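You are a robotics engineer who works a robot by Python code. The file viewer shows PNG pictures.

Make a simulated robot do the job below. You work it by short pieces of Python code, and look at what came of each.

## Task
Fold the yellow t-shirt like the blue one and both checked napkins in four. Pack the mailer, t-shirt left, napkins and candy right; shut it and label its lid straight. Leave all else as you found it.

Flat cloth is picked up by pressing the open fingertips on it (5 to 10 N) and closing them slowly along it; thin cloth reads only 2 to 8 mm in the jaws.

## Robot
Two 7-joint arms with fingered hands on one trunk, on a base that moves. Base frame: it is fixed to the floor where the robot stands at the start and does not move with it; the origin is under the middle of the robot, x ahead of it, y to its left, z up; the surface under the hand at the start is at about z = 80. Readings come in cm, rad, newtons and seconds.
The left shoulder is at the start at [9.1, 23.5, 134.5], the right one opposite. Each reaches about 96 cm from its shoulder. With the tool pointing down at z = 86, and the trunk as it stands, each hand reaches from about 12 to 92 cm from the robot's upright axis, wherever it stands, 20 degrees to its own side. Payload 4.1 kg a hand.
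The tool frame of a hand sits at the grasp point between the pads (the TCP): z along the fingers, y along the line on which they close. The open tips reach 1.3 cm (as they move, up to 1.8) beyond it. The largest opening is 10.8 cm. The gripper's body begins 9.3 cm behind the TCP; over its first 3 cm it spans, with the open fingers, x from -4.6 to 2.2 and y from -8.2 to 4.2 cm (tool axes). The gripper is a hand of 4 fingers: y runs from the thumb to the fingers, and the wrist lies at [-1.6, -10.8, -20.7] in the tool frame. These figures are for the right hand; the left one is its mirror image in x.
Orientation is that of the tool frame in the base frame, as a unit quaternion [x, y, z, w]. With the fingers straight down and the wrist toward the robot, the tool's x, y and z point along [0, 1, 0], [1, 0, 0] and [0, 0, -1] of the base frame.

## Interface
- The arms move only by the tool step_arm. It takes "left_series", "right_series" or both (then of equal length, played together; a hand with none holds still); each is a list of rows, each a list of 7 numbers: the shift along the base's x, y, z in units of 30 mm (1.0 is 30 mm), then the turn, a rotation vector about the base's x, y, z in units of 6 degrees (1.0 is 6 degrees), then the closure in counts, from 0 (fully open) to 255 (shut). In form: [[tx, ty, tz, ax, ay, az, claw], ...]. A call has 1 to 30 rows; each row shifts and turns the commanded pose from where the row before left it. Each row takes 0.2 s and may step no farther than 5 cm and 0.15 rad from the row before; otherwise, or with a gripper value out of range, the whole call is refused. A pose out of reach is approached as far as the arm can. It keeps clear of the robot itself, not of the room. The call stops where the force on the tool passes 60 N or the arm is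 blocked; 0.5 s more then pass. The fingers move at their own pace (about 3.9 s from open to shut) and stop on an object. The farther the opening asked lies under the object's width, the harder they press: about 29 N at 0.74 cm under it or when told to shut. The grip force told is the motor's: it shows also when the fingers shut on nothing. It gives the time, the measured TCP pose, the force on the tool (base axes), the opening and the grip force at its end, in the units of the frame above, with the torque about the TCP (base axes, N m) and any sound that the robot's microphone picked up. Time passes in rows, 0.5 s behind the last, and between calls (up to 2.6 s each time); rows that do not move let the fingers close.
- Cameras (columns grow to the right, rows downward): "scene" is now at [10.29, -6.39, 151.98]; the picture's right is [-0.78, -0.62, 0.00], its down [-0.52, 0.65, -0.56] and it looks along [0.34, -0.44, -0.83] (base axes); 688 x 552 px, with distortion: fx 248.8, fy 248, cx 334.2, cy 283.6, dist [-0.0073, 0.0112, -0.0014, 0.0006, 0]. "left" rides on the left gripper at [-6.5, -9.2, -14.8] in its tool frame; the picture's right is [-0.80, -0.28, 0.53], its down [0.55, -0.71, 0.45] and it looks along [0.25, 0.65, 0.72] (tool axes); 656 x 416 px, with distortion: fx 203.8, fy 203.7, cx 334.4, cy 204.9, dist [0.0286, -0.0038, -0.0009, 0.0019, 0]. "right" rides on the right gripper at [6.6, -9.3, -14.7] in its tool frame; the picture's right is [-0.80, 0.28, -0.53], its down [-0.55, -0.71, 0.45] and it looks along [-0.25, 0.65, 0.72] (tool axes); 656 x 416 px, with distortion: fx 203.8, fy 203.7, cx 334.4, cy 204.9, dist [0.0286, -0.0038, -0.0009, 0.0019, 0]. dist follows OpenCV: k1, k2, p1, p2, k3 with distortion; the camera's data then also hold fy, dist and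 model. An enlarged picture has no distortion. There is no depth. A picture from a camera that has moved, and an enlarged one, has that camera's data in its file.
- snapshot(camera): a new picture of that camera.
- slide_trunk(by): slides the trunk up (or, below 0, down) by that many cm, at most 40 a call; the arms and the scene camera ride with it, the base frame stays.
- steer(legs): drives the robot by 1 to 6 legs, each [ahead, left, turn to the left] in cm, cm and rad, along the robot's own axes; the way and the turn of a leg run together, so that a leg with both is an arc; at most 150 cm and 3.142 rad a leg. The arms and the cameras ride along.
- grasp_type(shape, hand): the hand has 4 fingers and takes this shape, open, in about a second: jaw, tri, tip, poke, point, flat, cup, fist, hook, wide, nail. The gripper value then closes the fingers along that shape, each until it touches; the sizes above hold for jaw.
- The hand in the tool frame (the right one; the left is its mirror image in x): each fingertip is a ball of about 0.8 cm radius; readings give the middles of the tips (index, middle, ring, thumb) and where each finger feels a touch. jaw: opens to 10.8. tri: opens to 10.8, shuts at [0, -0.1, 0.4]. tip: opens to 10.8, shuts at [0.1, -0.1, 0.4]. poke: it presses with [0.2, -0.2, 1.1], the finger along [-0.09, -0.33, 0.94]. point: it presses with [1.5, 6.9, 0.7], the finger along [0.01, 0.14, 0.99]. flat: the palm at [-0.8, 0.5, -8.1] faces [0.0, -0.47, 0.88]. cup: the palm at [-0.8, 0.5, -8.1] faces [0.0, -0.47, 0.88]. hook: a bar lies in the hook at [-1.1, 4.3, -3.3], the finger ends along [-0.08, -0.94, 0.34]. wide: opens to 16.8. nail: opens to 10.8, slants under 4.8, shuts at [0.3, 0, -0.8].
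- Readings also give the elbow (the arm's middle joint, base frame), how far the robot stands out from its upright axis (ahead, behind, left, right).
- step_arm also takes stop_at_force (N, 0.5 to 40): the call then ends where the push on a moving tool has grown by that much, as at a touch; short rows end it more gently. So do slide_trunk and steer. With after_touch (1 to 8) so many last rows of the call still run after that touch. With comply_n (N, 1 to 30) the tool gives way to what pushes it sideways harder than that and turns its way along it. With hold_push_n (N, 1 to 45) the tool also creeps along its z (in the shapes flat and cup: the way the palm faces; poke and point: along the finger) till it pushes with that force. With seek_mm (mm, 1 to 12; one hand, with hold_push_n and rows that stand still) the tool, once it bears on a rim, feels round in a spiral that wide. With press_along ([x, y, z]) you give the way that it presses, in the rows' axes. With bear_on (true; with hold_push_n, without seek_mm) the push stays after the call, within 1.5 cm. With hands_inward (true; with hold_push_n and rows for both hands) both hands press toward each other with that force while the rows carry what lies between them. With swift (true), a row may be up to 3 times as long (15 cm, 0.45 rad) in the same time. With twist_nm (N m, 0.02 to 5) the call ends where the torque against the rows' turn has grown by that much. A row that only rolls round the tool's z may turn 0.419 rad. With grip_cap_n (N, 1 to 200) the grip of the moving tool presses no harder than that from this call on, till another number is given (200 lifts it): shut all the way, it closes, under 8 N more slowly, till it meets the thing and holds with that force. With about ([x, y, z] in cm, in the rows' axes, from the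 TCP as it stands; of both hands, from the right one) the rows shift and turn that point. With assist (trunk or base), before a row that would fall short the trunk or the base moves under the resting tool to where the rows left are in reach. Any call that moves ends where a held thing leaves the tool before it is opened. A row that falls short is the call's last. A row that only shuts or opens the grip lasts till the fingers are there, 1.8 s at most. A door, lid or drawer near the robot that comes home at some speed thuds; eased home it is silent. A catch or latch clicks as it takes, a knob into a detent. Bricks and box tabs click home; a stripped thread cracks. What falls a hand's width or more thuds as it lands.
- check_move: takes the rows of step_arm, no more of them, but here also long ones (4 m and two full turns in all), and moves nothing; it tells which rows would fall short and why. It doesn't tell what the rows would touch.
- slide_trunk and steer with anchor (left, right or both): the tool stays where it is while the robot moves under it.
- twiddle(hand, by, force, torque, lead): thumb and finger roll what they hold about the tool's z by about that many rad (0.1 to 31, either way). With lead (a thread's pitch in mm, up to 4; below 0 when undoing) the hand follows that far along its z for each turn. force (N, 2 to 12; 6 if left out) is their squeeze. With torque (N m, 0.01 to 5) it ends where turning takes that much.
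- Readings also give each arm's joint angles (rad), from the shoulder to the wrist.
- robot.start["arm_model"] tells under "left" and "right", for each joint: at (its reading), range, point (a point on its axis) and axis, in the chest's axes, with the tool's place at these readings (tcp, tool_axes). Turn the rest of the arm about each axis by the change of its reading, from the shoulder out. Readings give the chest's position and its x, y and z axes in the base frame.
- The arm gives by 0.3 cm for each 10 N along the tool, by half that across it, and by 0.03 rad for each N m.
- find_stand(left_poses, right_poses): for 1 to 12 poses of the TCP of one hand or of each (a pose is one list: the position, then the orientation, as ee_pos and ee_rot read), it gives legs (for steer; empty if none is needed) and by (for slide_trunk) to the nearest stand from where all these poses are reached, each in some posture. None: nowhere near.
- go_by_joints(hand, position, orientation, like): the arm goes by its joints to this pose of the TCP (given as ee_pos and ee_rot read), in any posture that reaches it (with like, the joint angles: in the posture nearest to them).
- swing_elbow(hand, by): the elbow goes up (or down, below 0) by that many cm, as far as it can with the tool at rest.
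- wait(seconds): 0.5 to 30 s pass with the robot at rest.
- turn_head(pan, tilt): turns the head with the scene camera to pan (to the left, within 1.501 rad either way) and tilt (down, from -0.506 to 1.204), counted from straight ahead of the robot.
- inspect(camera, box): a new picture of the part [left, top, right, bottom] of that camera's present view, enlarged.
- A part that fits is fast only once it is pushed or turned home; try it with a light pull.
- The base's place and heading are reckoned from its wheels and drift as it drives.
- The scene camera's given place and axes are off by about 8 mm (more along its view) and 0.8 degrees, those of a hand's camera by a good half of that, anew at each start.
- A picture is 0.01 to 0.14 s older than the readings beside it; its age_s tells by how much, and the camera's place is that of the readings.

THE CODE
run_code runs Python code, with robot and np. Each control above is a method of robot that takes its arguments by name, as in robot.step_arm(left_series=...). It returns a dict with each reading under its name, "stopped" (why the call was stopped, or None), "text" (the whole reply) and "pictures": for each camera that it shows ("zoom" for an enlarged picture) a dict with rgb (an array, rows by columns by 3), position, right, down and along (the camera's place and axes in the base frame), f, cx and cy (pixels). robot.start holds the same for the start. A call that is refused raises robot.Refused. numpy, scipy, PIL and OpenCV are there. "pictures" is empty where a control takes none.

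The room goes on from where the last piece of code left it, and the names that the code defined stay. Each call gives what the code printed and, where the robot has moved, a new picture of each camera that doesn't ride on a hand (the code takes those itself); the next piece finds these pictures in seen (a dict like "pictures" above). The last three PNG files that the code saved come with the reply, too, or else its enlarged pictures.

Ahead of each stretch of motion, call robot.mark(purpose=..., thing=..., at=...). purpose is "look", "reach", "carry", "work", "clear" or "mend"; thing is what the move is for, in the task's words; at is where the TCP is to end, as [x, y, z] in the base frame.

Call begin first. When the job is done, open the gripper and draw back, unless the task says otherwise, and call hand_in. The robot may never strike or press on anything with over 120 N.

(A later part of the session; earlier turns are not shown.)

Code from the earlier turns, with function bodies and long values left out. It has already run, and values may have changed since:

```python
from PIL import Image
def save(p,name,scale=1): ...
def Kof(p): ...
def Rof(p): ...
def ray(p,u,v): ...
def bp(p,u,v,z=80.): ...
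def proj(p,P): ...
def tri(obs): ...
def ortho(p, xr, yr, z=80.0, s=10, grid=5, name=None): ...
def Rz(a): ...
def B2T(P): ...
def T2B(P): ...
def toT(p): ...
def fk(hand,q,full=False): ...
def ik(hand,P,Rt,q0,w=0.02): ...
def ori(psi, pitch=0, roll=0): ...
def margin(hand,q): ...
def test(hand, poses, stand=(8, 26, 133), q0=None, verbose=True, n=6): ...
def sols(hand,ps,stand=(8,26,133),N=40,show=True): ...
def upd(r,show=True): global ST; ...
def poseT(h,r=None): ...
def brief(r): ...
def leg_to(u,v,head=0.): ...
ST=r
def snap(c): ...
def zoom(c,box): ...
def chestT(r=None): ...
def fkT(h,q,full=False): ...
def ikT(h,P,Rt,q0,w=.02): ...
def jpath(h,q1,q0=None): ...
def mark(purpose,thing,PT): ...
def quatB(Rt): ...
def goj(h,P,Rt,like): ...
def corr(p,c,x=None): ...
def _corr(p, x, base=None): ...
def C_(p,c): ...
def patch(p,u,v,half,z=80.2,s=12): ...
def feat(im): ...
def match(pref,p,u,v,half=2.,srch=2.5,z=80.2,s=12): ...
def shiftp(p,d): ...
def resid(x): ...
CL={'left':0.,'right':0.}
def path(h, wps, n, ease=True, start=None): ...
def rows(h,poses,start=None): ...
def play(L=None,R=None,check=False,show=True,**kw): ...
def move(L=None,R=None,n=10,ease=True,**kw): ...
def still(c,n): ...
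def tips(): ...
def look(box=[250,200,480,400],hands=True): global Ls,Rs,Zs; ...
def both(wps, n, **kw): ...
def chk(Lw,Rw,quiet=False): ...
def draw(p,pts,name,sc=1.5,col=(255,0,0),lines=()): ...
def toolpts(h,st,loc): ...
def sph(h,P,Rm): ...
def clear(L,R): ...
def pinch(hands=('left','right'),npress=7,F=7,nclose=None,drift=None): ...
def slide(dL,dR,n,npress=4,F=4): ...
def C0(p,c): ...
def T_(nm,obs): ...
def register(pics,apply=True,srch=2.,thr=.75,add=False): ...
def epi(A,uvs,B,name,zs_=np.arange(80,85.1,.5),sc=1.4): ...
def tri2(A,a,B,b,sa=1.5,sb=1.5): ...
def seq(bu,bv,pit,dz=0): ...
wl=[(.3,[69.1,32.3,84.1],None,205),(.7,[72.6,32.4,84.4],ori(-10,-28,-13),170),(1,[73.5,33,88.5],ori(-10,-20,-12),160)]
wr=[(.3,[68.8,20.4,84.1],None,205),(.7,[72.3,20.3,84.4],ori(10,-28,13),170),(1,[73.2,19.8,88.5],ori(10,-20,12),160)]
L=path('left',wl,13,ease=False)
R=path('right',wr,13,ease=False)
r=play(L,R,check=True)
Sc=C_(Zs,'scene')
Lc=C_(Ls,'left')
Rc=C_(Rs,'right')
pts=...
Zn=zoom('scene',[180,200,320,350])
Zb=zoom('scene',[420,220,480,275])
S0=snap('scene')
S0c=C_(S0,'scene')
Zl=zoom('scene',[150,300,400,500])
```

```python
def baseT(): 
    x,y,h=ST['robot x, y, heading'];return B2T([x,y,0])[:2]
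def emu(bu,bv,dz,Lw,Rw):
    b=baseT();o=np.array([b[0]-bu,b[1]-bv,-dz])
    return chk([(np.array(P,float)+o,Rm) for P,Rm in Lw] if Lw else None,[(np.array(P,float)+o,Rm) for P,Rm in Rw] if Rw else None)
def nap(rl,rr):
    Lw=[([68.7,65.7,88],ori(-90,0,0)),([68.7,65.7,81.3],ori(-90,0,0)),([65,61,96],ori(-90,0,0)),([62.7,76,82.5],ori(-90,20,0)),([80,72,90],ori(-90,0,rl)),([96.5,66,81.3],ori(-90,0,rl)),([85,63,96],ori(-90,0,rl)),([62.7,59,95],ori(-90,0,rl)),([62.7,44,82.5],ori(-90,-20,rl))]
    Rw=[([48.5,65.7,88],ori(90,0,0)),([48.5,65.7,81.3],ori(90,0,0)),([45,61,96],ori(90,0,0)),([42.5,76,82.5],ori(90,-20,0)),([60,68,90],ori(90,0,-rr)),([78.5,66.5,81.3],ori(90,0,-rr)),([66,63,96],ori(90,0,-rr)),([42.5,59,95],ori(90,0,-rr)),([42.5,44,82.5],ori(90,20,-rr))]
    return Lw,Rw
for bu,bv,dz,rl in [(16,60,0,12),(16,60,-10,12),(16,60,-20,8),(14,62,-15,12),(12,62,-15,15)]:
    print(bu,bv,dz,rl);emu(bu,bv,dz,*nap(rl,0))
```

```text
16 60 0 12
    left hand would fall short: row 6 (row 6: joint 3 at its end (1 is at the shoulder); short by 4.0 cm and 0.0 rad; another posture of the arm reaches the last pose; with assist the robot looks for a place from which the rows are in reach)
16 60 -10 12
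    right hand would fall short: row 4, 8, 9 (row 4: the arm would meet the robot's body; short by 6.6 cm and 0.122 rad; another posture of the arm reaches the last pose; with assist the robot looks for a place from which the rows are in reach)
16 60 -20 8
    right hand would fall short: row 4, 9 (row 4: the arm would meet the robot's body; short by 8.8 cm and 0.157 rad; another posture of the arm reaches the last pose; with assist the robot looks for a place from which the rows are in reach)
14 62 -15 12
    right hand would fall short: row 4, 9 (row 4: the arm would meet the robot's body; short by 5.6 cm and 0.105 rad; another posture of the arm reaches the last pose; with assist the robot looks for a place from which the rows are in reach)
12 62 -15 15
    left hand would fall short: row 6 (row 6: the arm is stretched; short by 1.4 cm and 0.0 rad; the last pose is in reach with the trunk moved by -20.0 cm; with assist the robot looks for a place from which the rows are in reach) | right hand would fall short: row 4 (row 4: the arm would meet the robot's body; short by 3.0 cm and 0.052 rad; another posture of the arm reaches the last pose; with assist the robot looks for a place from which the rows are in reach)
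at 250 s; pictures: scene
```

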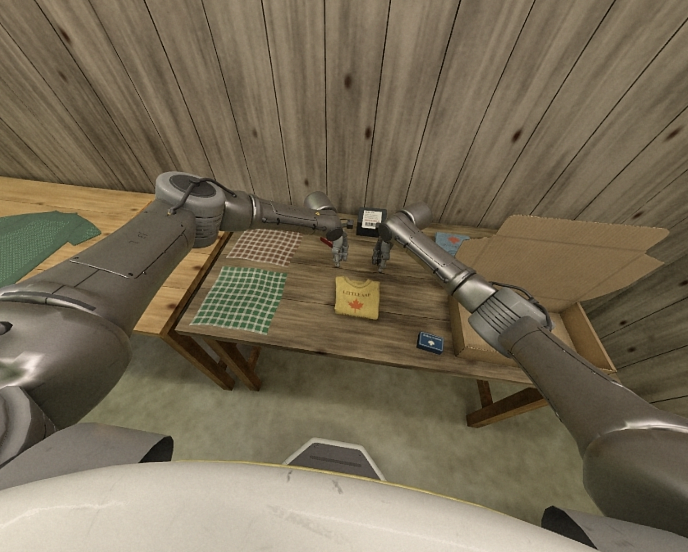

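```python
for bu,bv,dz,rl in [(17,61,0,18),(17,61,0,22),(17,61,-4,15),(16,62,-5,16)]:
    print(bu,bv,dz,rl);emu(bu,bv,dz,*nap(rl,0))
```

```text
17 61 0 18
    left hand would fall short: row 6 (row 6: joint 3 at its end (1 is at the shoulder); short by 1.3 cm and 0.0 rad; another posture of the arm reaches the last pose; with assist the robot looks for a place from which the rows are in reach)
17 61 0 22
    every row is in reach
17 61 -4 15
    left hand would fall short: row 9 (row 9: the arm would meet the other arm; short by 12.2 cm and 0.209 rad; another posture of the arm reaches the last pose; with assist the robot looks for a place from which the rows are in reach)
16 62 -5 16
    left hand would fall short: row 9 (row 9: the arm would meet the other arm; short by 12.7 cm and 0.227 rad; another posture of the arm reaches the last pose; with assist the robot looks for a place from which the rows are in reach)
at 250 s; pictures: scene
```

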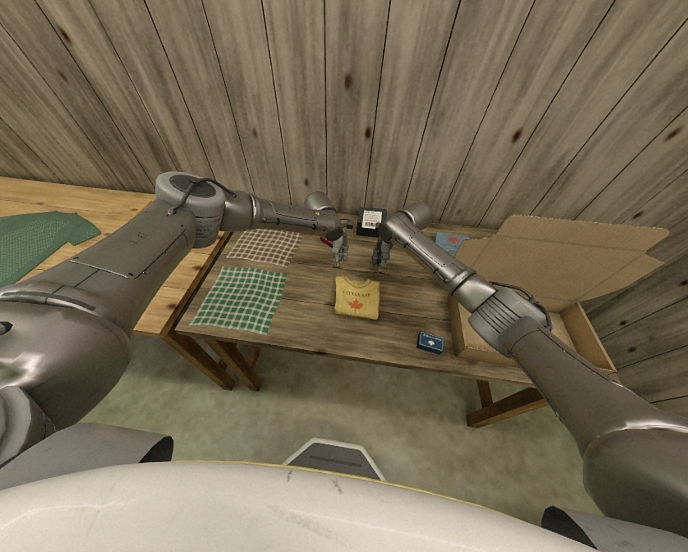

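```python
NL=ori(-90,0,0);NR=ori(90,0,0)
wl=[(.5,[63,33,92],ori(-50,-8,-6),150),(1,[50.7,30.7,90],NL,150)]
wr=[(.5,[50,22,92],ori(50,-8,6),150),(1,[30.5,30.7,90],NR,150)]
L=path('left',wl,15);R=path('right',wr,15);print(clear(L,R))
r=play(L,R,check=True)
if 'every row is in reach' in r['text']:
    mark('reach','green checked napkin',[58.6,65.7,90])
    play(L,R)
    upd(robot.steer(legs=[leg_to(17,61)]))
    look([250,230,450,450])
    register([Zs,zoom('scene',[400,220,688,470]),zoom('scene',[330,200,560,400])])
```

```text
[ 4.   5.1  6.6  8.2  8.6  9.4  9.5  9.6  9.9 10.3 10.9 11.6 12.2 12.2 12.2]
every row is in reach
left fingertips at the last pose, as now bent (base frame): [[56.7, 7.9, 89.6], [58.3, 7.3, 89.6], [60.1, 6.6, 89.9], [59.6, 12.8, 89.7]]
right fingertips at the last pose, as now bent (base frame): [[39.8, 20.4, 89.6], [41.5, 19.8, 89.6], [43.3, 19.1, 89.9], [38.8, 14.8, 89.7]]
t 254.3 stopped: None | robot [8.92, 24.71, -0.363] chest z 132.94
  left T [50.75 30.83 90.03] y [ 0. -1.  0.] z [-0. -0. -1.] F [ 0.23 -1.41  0.7 ] open 4.42 grip 0.0 
      q [ 1.37  0.81 -1.94  1.98  1.21 -0.28 -0.01] elbow [ 42.  67. 132.]
  right T [30.54 30.74 89.97] y [-0.  1. -0.] z [-0. -0. -1.] F [ 1.41  0.23 -0.3 ] open 4.37 grip 0.1 
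      q [ 0.47  0.52 -1.27  2.35  0.58 -1.24  0.06] elbow [ 25. -13. 103.]
  * left joints allow a turn about the tool's z of: [0.0, -1.745]
  * right joints allow a turn about the tool's z of: [1.92, -1.745]
t 257.2 stopped: None | robot [37.56, 49.98, -0.375] chest z 132.93
  left T [68.53 65.04 90.  ] y [ 0. -1.  0.] z [-0. -0. -1.] F [-0.41 -0.59  1.2 ] open 4.42 grip 0.0 
      q [ 1.37  0.81 -1.94  1.98  1.21 -0.28 -0.01] elbow [ 60. 101. 132.]
  right T [48.31 65.03 89.95] y [-0.  1. -0.] z [-0. -0. -1.] F [ 0.5   0.09 -0.3 ] open 4.37 grip 0.1 
      q [ 0.47  0.52 -1.27  2.35  0.58 -1.24  0.06] elbow [ 43.  22. 103.]
matches 145 inliers 106 shift [ 0.03 -0.2 ] turn deg 0.15 centre [89.42 32.55]
at 257 s; pictures: scene, l.png, r.png, s.png
```

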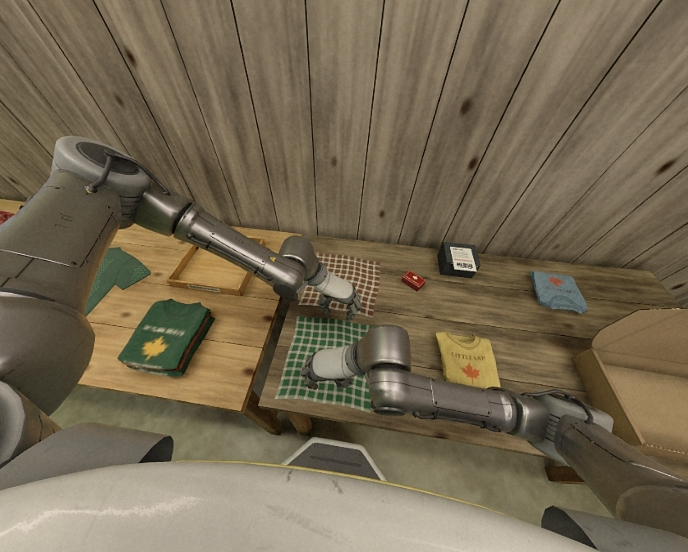

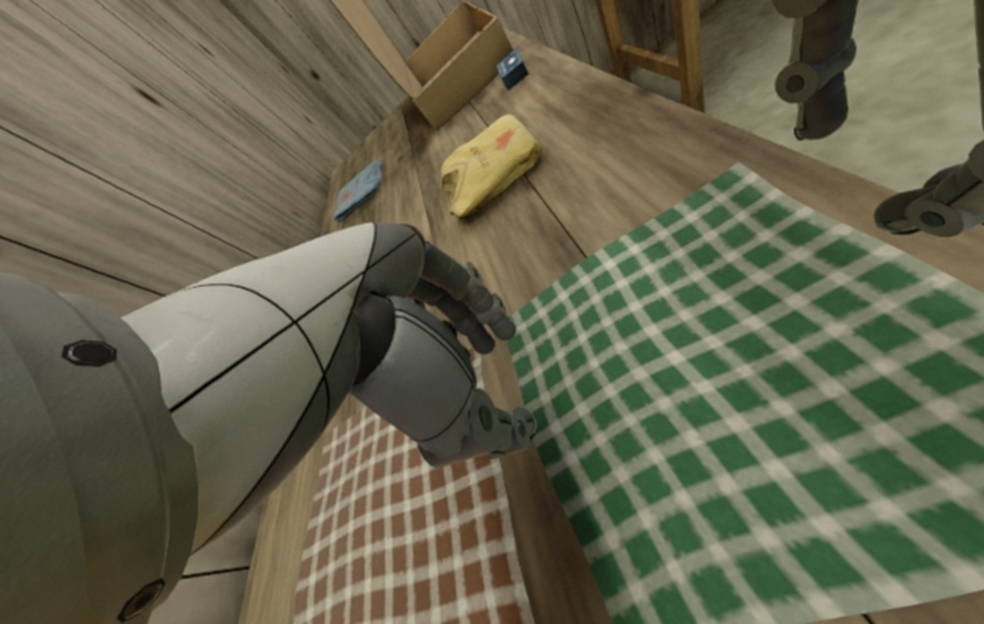

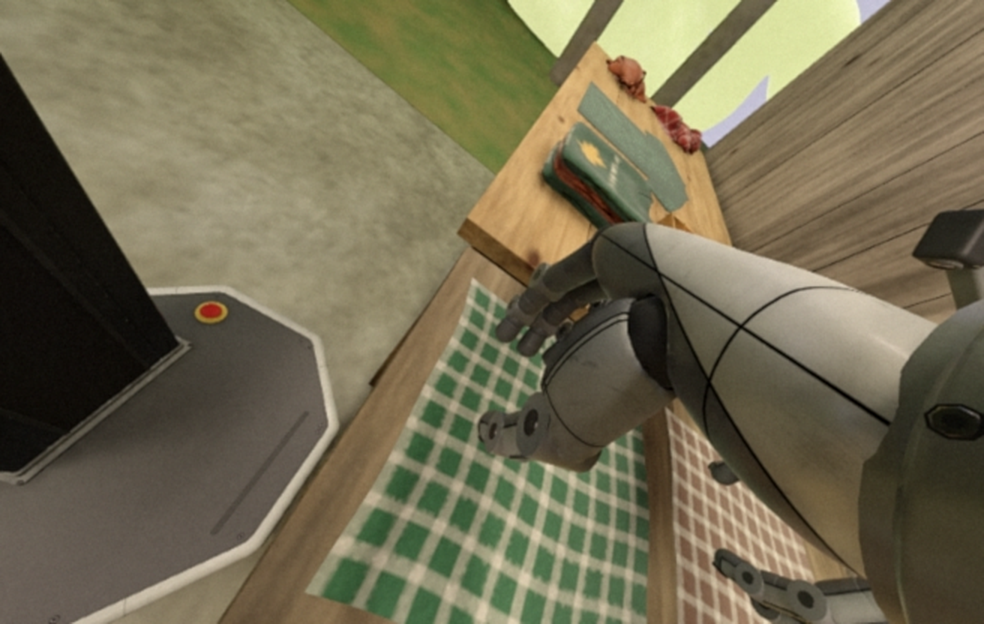

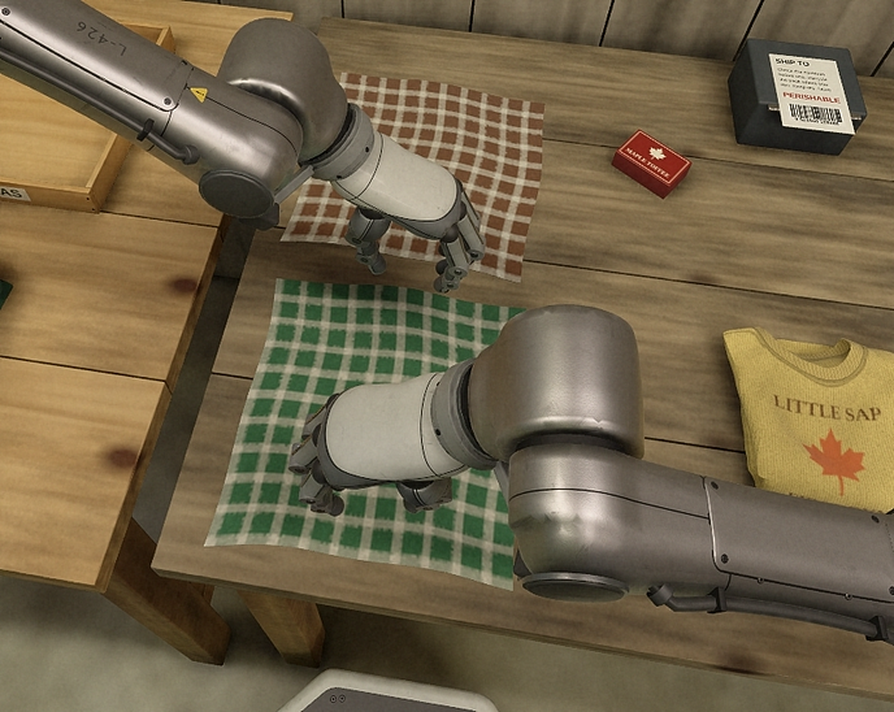

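```python
def views(ur,vr,z=80.25,s=14,name='o.png',which=('s','l','r')):
    global Sc,Lc,Rc
    Sc=C_(Zs,'scene');Lc=C_(Ls,'left');Rc=C_(Rs,'right')
    d={'s':Sc,'l':Lc,'r':Rc}
    im=np.hstack([ortho(d[k],ur,vr,z=z,s=s,grid=5) for k in which]);Image.fromarray(im).save(name)
views((40,80),(48,84),s=15)
Zl=zoom('left',[270,60,380,160]);save(Zl,'l.png',1.3)
```

```text
at 257 s; pictures: o.png, l.png
```

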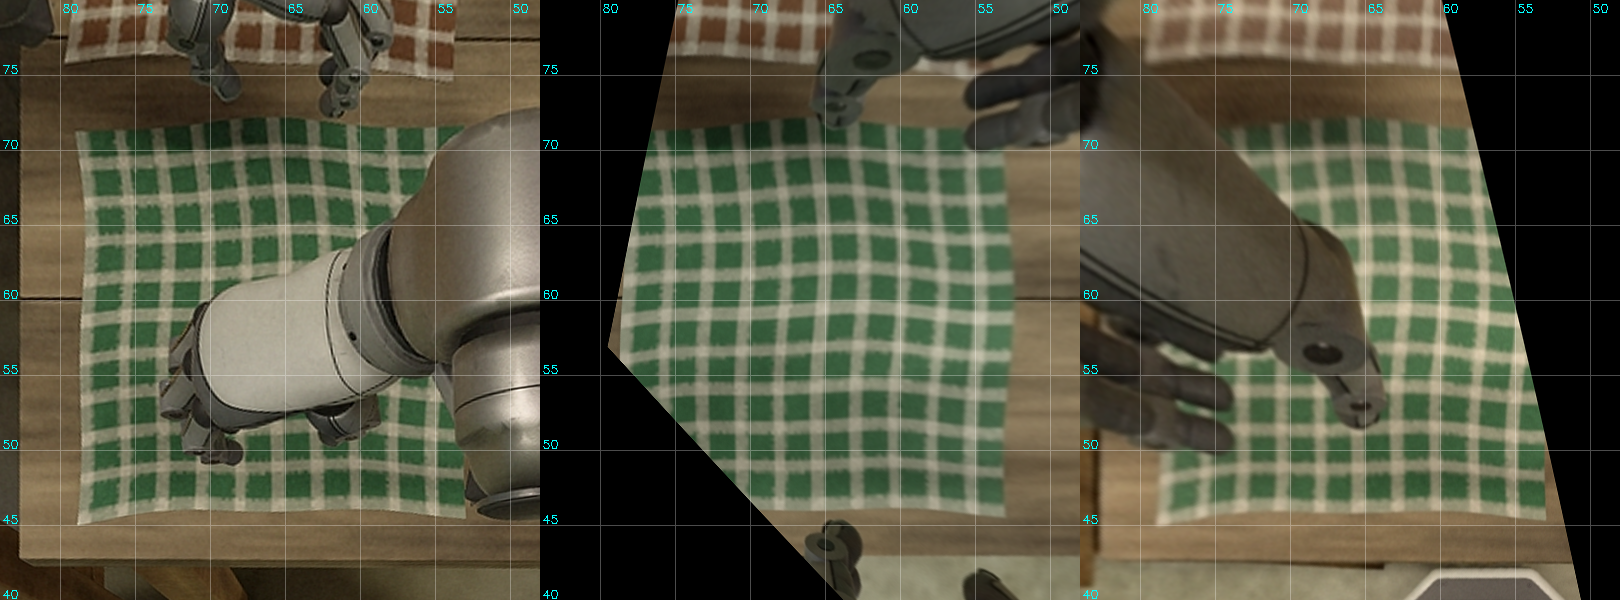

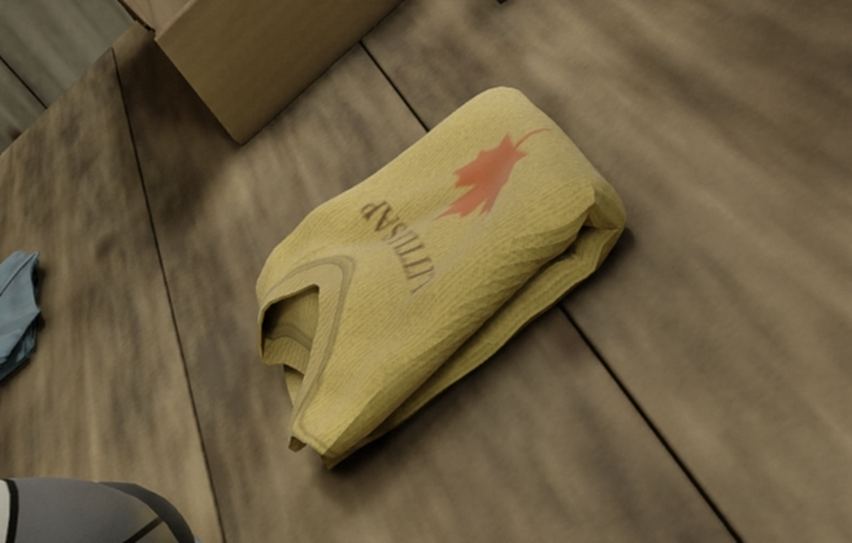

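```python
wl=[(.6,[68.4,65.7,84],None,170),(1,[68.4,65.75,81.7],NL,170)]
wr=[(.6,[48.2,65.7,84],None,170),(1,[48.2,65.75,81.7],NR,170)]
mark('reach','green checked napkin',[58.3,65.75,81.7])
move(wl,wr,n=7)
mark('work','green checked napkin',[58.3,65.75,81.3])
pinch(npress=4,F=6)
look([260,280,420,430]);tips()
```

```text
t 259.1 stopped: None | robot [37.55, 49.97, -0.375] chest z 132.94
  left T [68.4  65.71 81.72] y [ 0. -1.  0.] z [-0. -0. -1.] F [-0.61  0.73 -0.4 ] open 3.67 grip 0.1 
      q [ 1.24  0.72 -1.97  1.81  1.18 -0.2  -0.09] elbow [ 60. 100. 126.]
  right T [48.13 65.68 81.72] y [-0.  1. -0.] z [-0. -0. -1.] F [-0.26 -0.43  0.3 ] open 3.74 grip 0.2 
      q [ 0.39  0.48 -1.33  2.14  0.51 -1.07 -0.05] elbow [ 40.  22. 101.]
  * left joints allow a turn about the tool's z of: [0.0, -1.571]
  * right joints allow a turn about the tool's z of: [1.745, -1.745]
t 261.1 stopped: stopped in row 6 (left hand): the held thing left the tool; the commanded pose is now the measured one | robot [37.56, 49.98, -0.375] chest z 132.95
  left T [68.38 65.61 81.28] y [ 0.   -1.    0.01] z [ 0.   -0.01 -1.  ] F [-1.32  1.74  6.  ] open 2.47 grip 0.1 
      q [ 1.23  0.71 -1.97  1.79  1.18 -0.2  -0.09] elbow [ 60. 100. 125.]
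  right T [48.13 65.68 81.17] y [-0.  1. -0.] z [-0. -0. -1.] F [ 0.35 -0.62  2.7 ] open 1.66 grip 15.2 
      q [ 0.39  0.48 -1.33  2.12  0.51 -1.05 -0.06] elbow [ 40.  22. 101.]
  * left_touch: [-, -, -, [-0.27, -2.27, 1.28]]
  * left joints allow a turn about the tool's z of: [0.0, -1.571]
  * right joints allow a turn about the tool's z of: [1.745, -1.745]
  * stopped in row 6 (left hand): the held thing left the tool; the commanded pose is now the measured one
left 2.47 [[-0.95, 2.12, 0.42], [0.98, 2.19, 0.44], [2.81, 2.18, -0.06], [0.13, -1.86, 0.24]]
right 1.66 [[0.83, 1.2, 0.35], [-0.98, 1.29, 0.26], [-2.7, 1.33, 0.02], [0.18, -0.17, -0.14]]
at 261 s; pictures: scene, l.png, r.png, s.png
```

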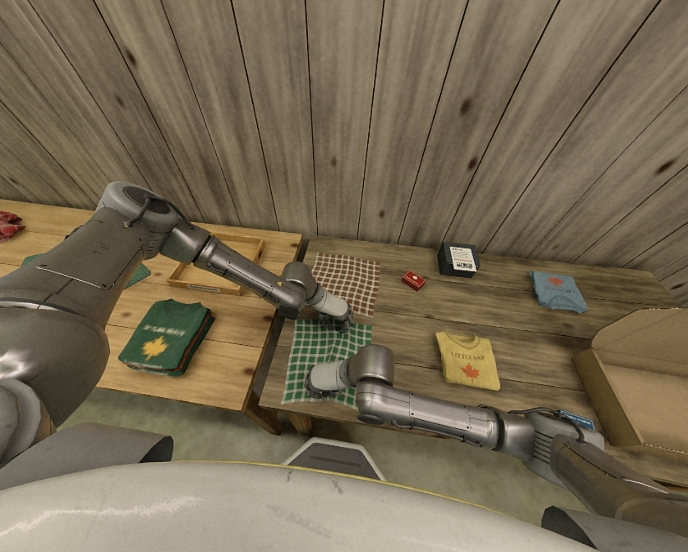

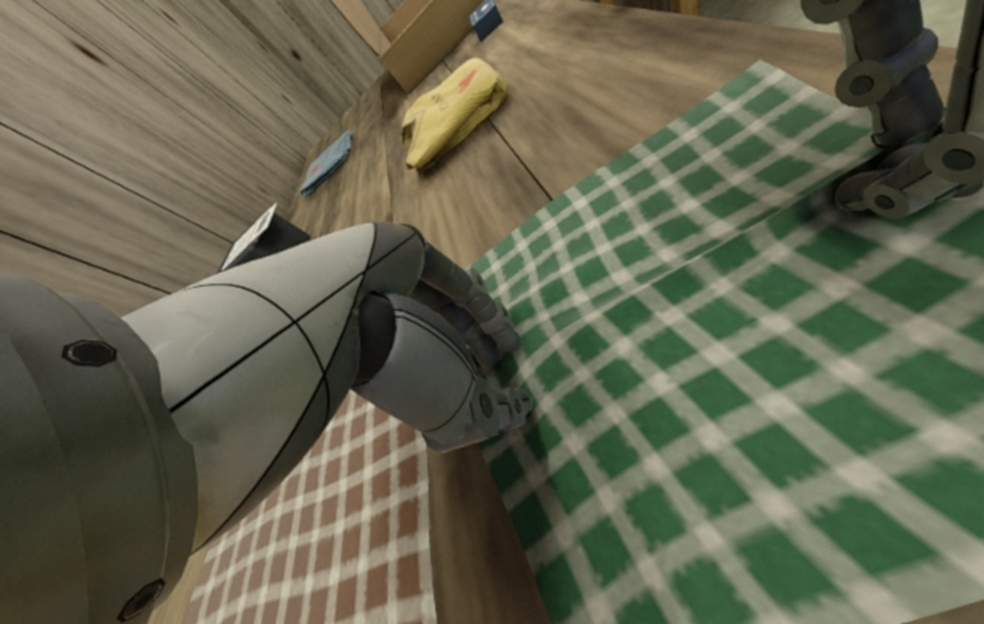

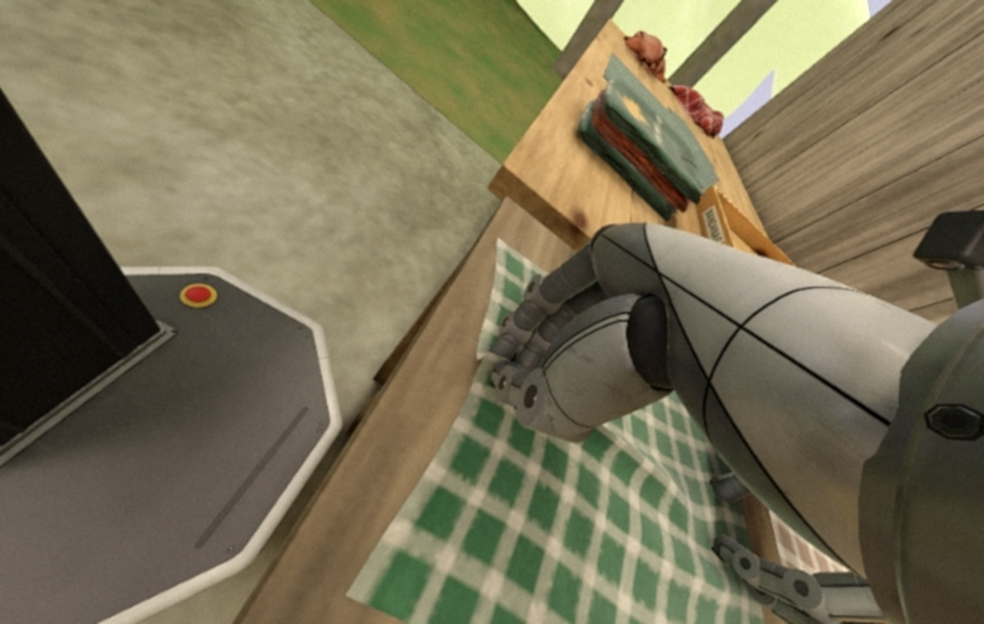

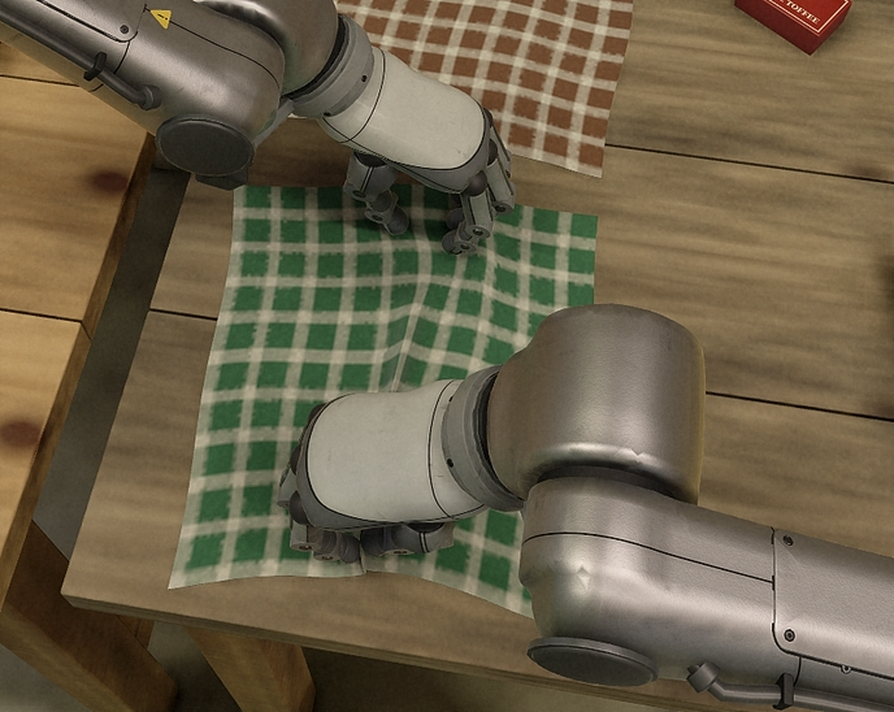

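```python
play(still((205,255),5)+still(255,3),still(255,8),hold_push_n=6,press_along=[0,0,-1])
look([260,280,420,430]);tips()
```

```text
t 263.5 stopped: stopped in row 4 (left hand): the held thing left the tool; the commanded pose is now the measured one | robot [37.55, 49.97, -0.375] chest z 132.92
  left T [68.42 65.56 81.19] y [ 0. -1.  0.] z [-0. -0. -1.] F [-2.07 -1.02 -0.5 ] open 0.49 grip 18.0 
      q [ 1.23  0.71 -1.97  1.79  1.19 -0.2  -0.09] elbow [ 60. 100. 125.]
  right T [48.13 65.68 81.35] y [-0.    1.    0.01] z [-0.01  0.01 -1.  ] F [0.19 0.61 2.1 ] open 0.13 grip 29.1 
      q [ 0.39  0.48 -1.33  2.13  0.52 -1.05 -0.05] elbow [ 40.  22. 101.]
  * left joints allow a turn about the tool's z of: [0.0, -1.571]
  * right joints allow a turn about the tool's z of: [1.745, -1.745]
  * stopped in row 4 (left hand): the held thing left the tool; the commanded pose is now the measured one
left 0.49 [[-0.82, 0.89, 0.31], [1.02, 0.91, 0.34], [2.75, 0.7, 0.06], [-0.26, -0.18, 0.12]]
right 0.13 [[0.81, 1.02, 0.42], [-1.07, 0.63, 0.27], [-2.68, 0.33, 0.05], [0.29, 0.16, -0.05]]
at 264 s; pictures: scene, l.png, r.png, s.png
```

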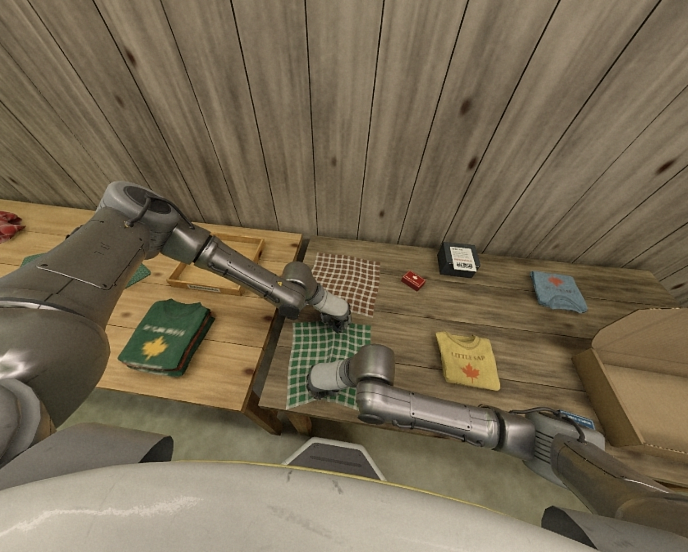

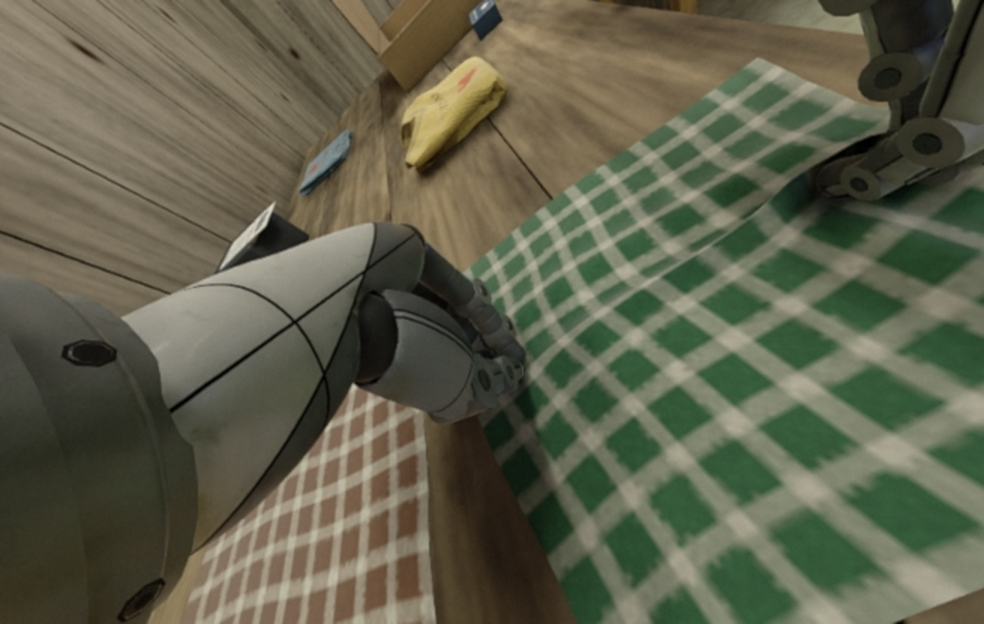

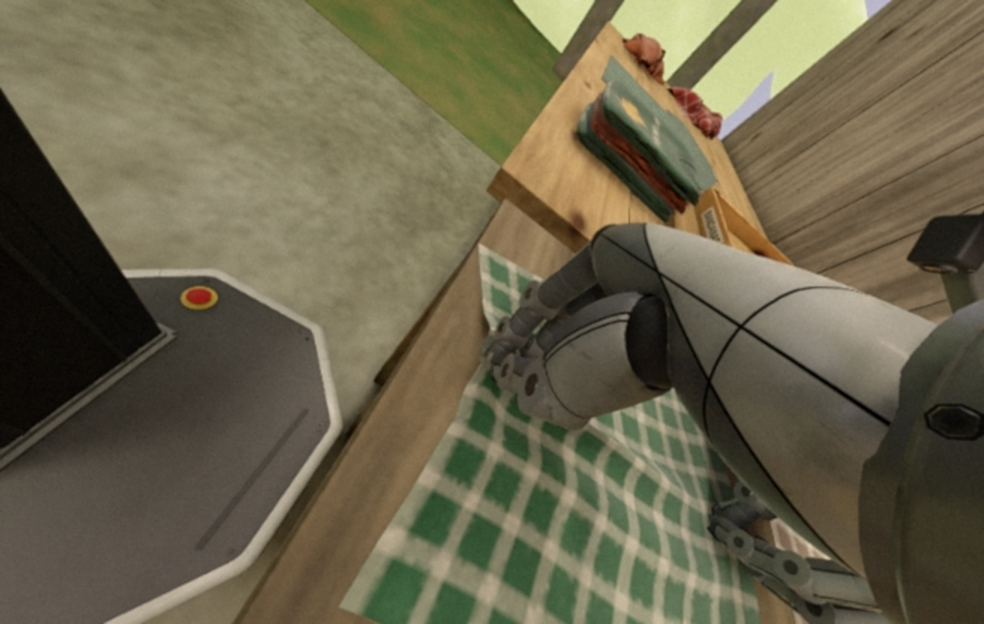

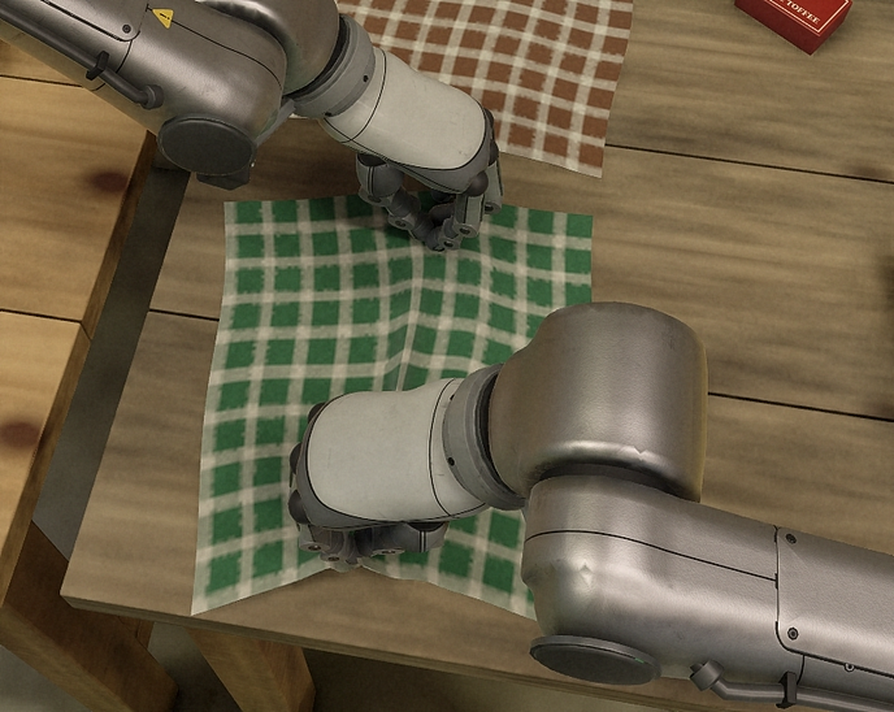

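```python
Z1=zoom('scene',[315,305,365,350]);save(Z1,'s.png',1)
Z2=zoom('right',[430,290,560,416]);save(Z2,'r.png',1.2)
views((40,80),(48,84),s=15,which=('s','l'))
print(ST['text'])
```

```text
t: 263.5
left_ee_pos: [87.69, 36.44, 81.19]
left_ee_rot: [0.983, -0.184, -0.001, 0.002]
left_ft_force: [-2.3, -0.2, -0.5]
left_mean force: [-2.25, 0.6, 6.66]
left_wrist_torque: [-0.12, -0.11, 0.14]
left_opening: 0.49
left_finger_force: 18.0
left_shape: jaw
left_fingertips: [[-0.82, 0.89, 0.31], [1.02, 0.91, 0.34], [2.75, 0.7, 0.06], [-0.26, -0.18, 0.12]]
left_joint angles: [1.23, 0.712, -1.974, 1.792, 1.187, -0.197, -0.093]
left_elbow: [92.0, 71.3, 125.4]
right_ee_pos: [68.84, 43.95, 81.35]
right_ee_rot: [0.184, 0.983, 0.003, -0.002]
right_ft_force: [0.4, 0.5, 2.1]
right_mean force: [0.46, 0.25, 5.31]
right_wrist_torque: [-0.1, 0.02, -0.08]
right_opening: 0.13
right_finger_force: 29.1
right_shape: jaw
right_fingertips: [[0.81, 1.02, 0.42], [-1.07, 0.63, 0.27], [-2.68, 0.33, 0.05], [0.29, 0.16, -0.05]]
right_joint angles: [0.389, 0.483, -1.33, 2.128, 0.518, -1.052, -0.054]
right_elbow: [45.5, 6.2, 100.8]
left joints allow a turn about the tool's z of: [0.0, -1.571]
right joints allow a turn about the tool's z of: [1.745, -1.745]
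trunk travel left (down, up): [-83.6, 10.4]
robot x, y, heading: [37.55, 49.97, -0.375]
stands out: [57.0, 29.0, 48.0, 44.0]
chest position: [38.21, 49.86, 132.92]
chest axes: [[0.932, -0.3624, -0.0033], [0.3624, 0.932, -0.0002], [0.0032, -0.001, 1.0]]
head pan, tilt: [0.15, 0.901]
stopped in row 4 (left hand): the held thing left the tool; the commanded pose is now the measured one
at 264 s; pictures: s.png, r.png, o.png
```

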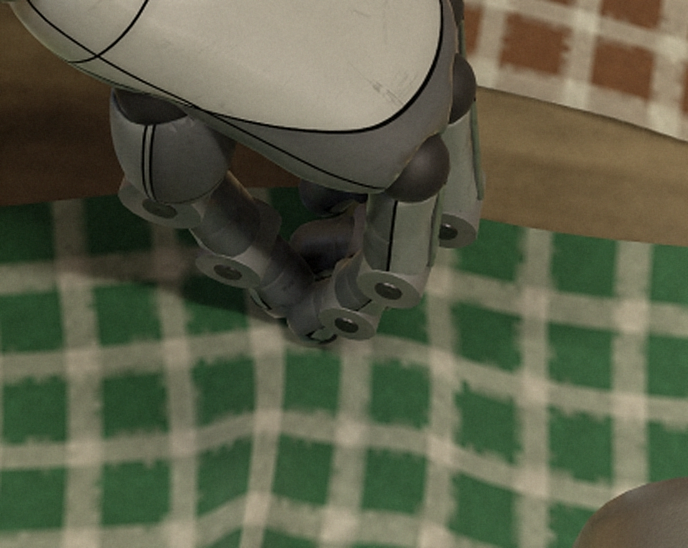

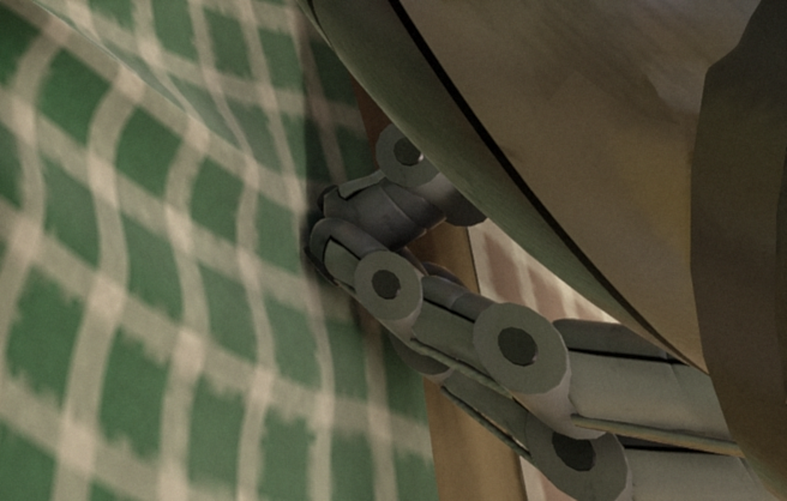

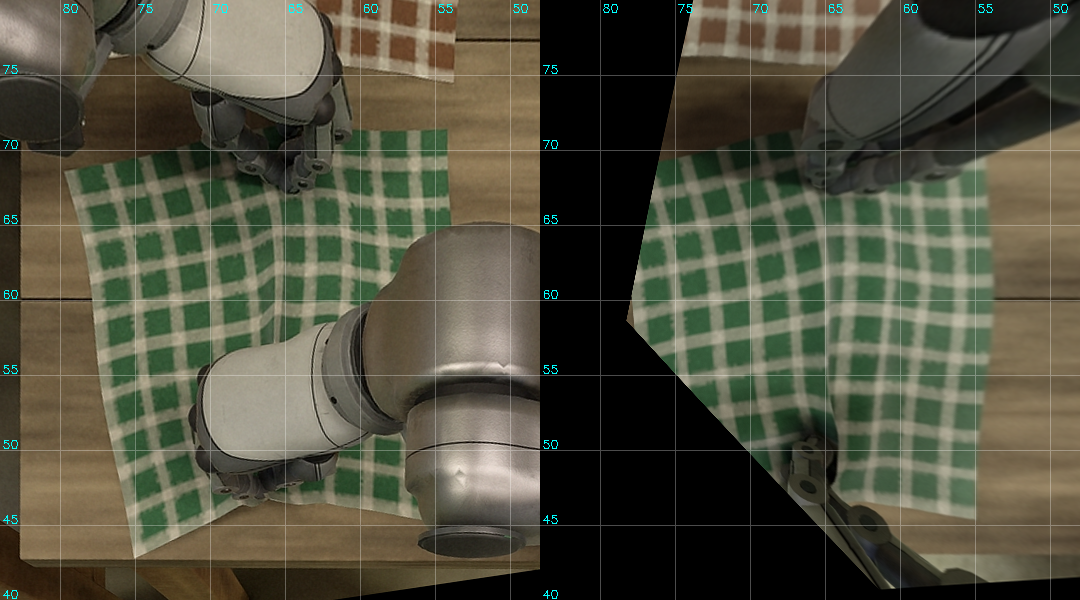

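```python
mark('mend','green checked napkin',[68.0,66.6,81.3])
wl=[(.25,[68.3,65.8,82.4],None,255),(.85,[68.0,66.6,82.3],None,150),(1,[68.0,66.6,81.6],NL,150)]
play(path('left',wl,10,ease=False))
play(still(150,6)+still((150,255),14)+still(255,2),hold_push_n=8,press_along=[0,0,-1])
look([260,280,420,430]);tips()
```

```text
t 267.0 stopped: None | robot [37.55, 49.97, -0.375] chest z 132.94
  left T [67.98 66.52 81.52] y [ 0. -1.  0.] z [-0. -0. -1.] F [0.34 0.24 1.2 ] open 4.24 grip 0.1 
      q [ 1.22  0.74 -1.97  1.82  1.17 -0.2  -0.09] elbow [ 59. 101. 126.]
  right T [48.15 65.7  81.34] y [-0.  1.  0.] z [-0.01  0.   -1.  ] F [0.11 0.26 3.8 ] open 0.13 grip 29.0 
      q [ 0.39  0.48 -1.33  2.13  0.52 -1.05 -0.06] elbow [ 40.  22. 101.]
  * left joints allow a turn about the tool's z of: [0.0, -1.571]
t 274.1 stopped: None | robot [37.56, 49.98, -0.375] chest z 132.94
  left T [68.   66.52 81.18] y [ 0.   -1.    0.01] z [ 0.   -0.01 -1.  ] F [0.72 0.07 8.8 ] open 0.26 grip 29.0 
      q [ 1.22  0.73 -1.98  1.81  1.18 -0.19 -0.1 ] elbow [ 59. 100. 125.]
  right T [48.12 65.71 81.35] y [-0.  1.  0.] z [-0.01  0.   -1.  ] F [0.52 0.31 3.5 ] open 0.1 grip 29.0 
      q [ 0.39  0.48 -1.33  2.13  0.52 -1.05 -0.06] elbow [ 40.  22. 101.]
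  * left_touch: [[-1.33, 0.81, 1.22], -, -, -]
  * left joints allow a turn about the tool's z of: [0.0, -1.571]
left 0.26 [[-1.49, 0.72, 0.35], [0.97, 0.86, 0.18], [2.68, 0.52, 0.01], [-0.28, -0.05, -0.06]]
right 0.1 [[0.94, 1.06, 0.42], [-1.07, 0.63, 0.27], [-2.68, 0.33, 0.05], [0.29, 0.16, -0.05]]
at 274 s; pictures: scene, l.png, r.png, s.png
```

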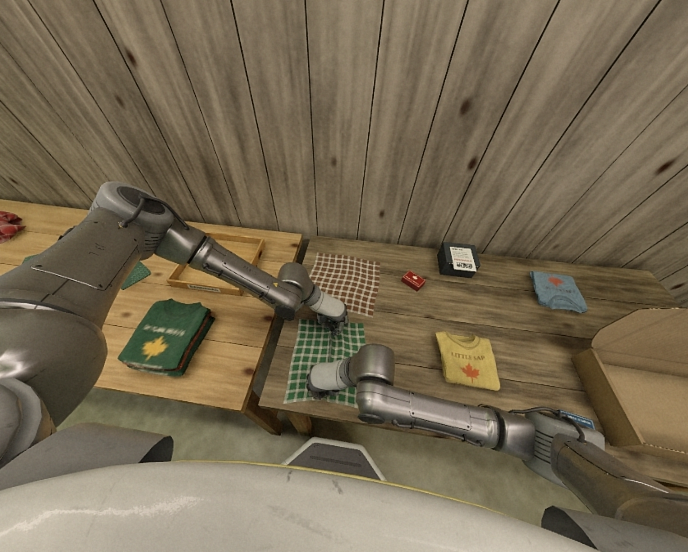

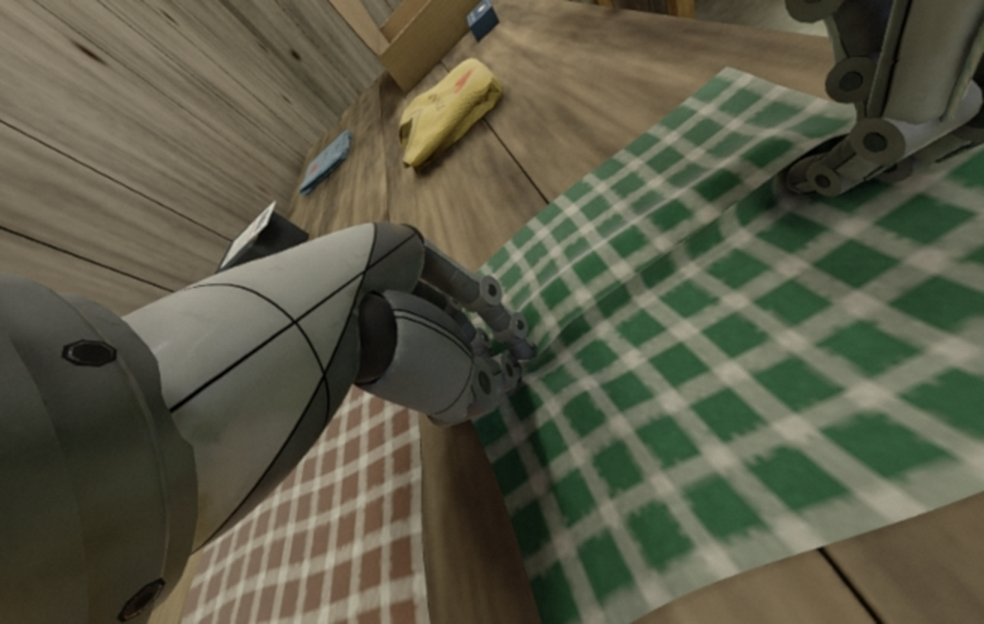

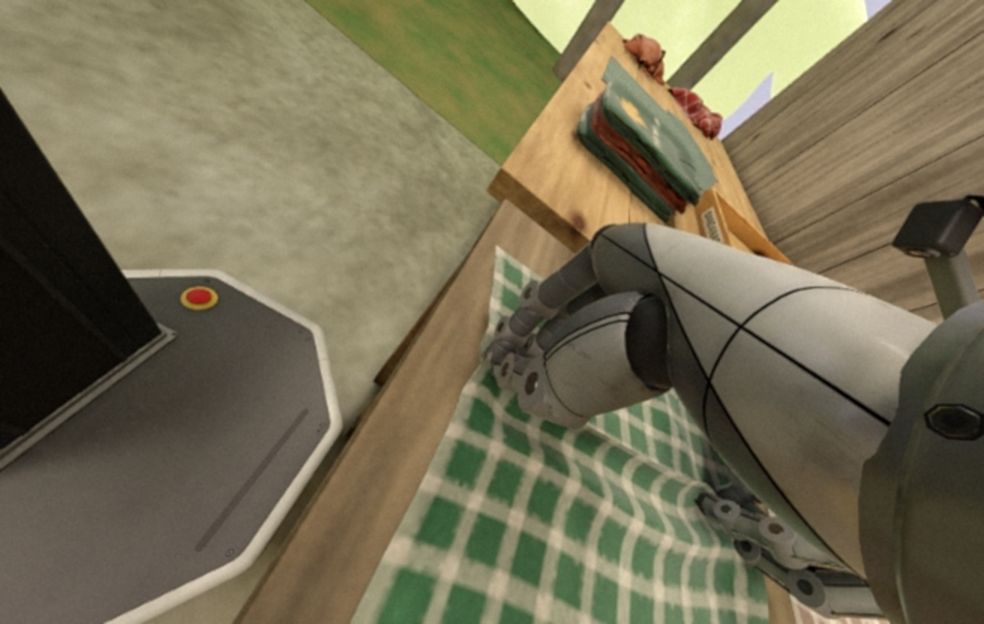

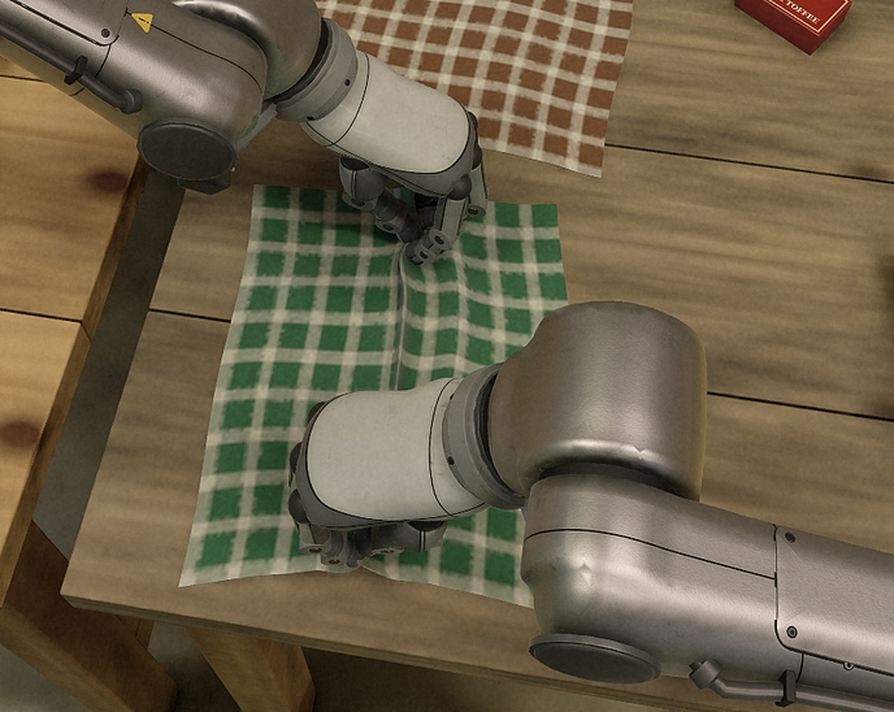

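```python
CL['left']=CL['right']=255
wl=[(.6,[67.0,65.5,91],None,255),(1,[62.4,62,95.5],NL,255)]
wr=[(.6,[46.9,65.0,91],None,255),(1,[42.2,61.5,95.5],NR,255)]
mark('work','green checked napkin',[52.3,61.8,95.5])
move(wl,wr,n=11)
look([260,260,440,450]);tips()
```

```text
t 277.3 stopped: None | robot [37.55, 49.98, -0.377] chest z 132.9
  left T [62.26 62.12 95.18] y [-0.01 -1.   -0.01] z [-0.    0.01 -1.  ] F [-1.65  0.64 -0.8 ] open 0.0 grip 29.2 
      q [ 1.3   0.87 -1.78  2.21  0.96 -0.51  0.26] elbow [ 59. 104. 130.]
  right T [42.22 61.46 95.41] y [-0.  1. -0.] z [ 0.01 -0.   -1.  ] F [ 0.96 -0.27 -1.3 ] open 0.1 grip 29.0 
      q [ 1.38  0.59 -2.23  2.52 -0.06 -0.82  1.27] elbow [ 63.  26. 129.]
  * left joints allow a turn about the tool's z of: [0.175, -1.745]
  * right joints allow a turn about the tool's z of: [0.175, -1.92]
left 0.0 [[-0.88, 1.11, 0.45], [1.13, 0.69, 0.29], [2.77, 0.25, -0.01], [-0.33, 0.14, -0.01]]
right 0.1 [[0.94, 1.06, 0.42], [-1.07, 0.63, 0.27], [-2.7, 0.44, 0.14], [0.29, 0.16, -0.05]]
at 278 s; pictures: scene, l.png, r.png, s.png
```

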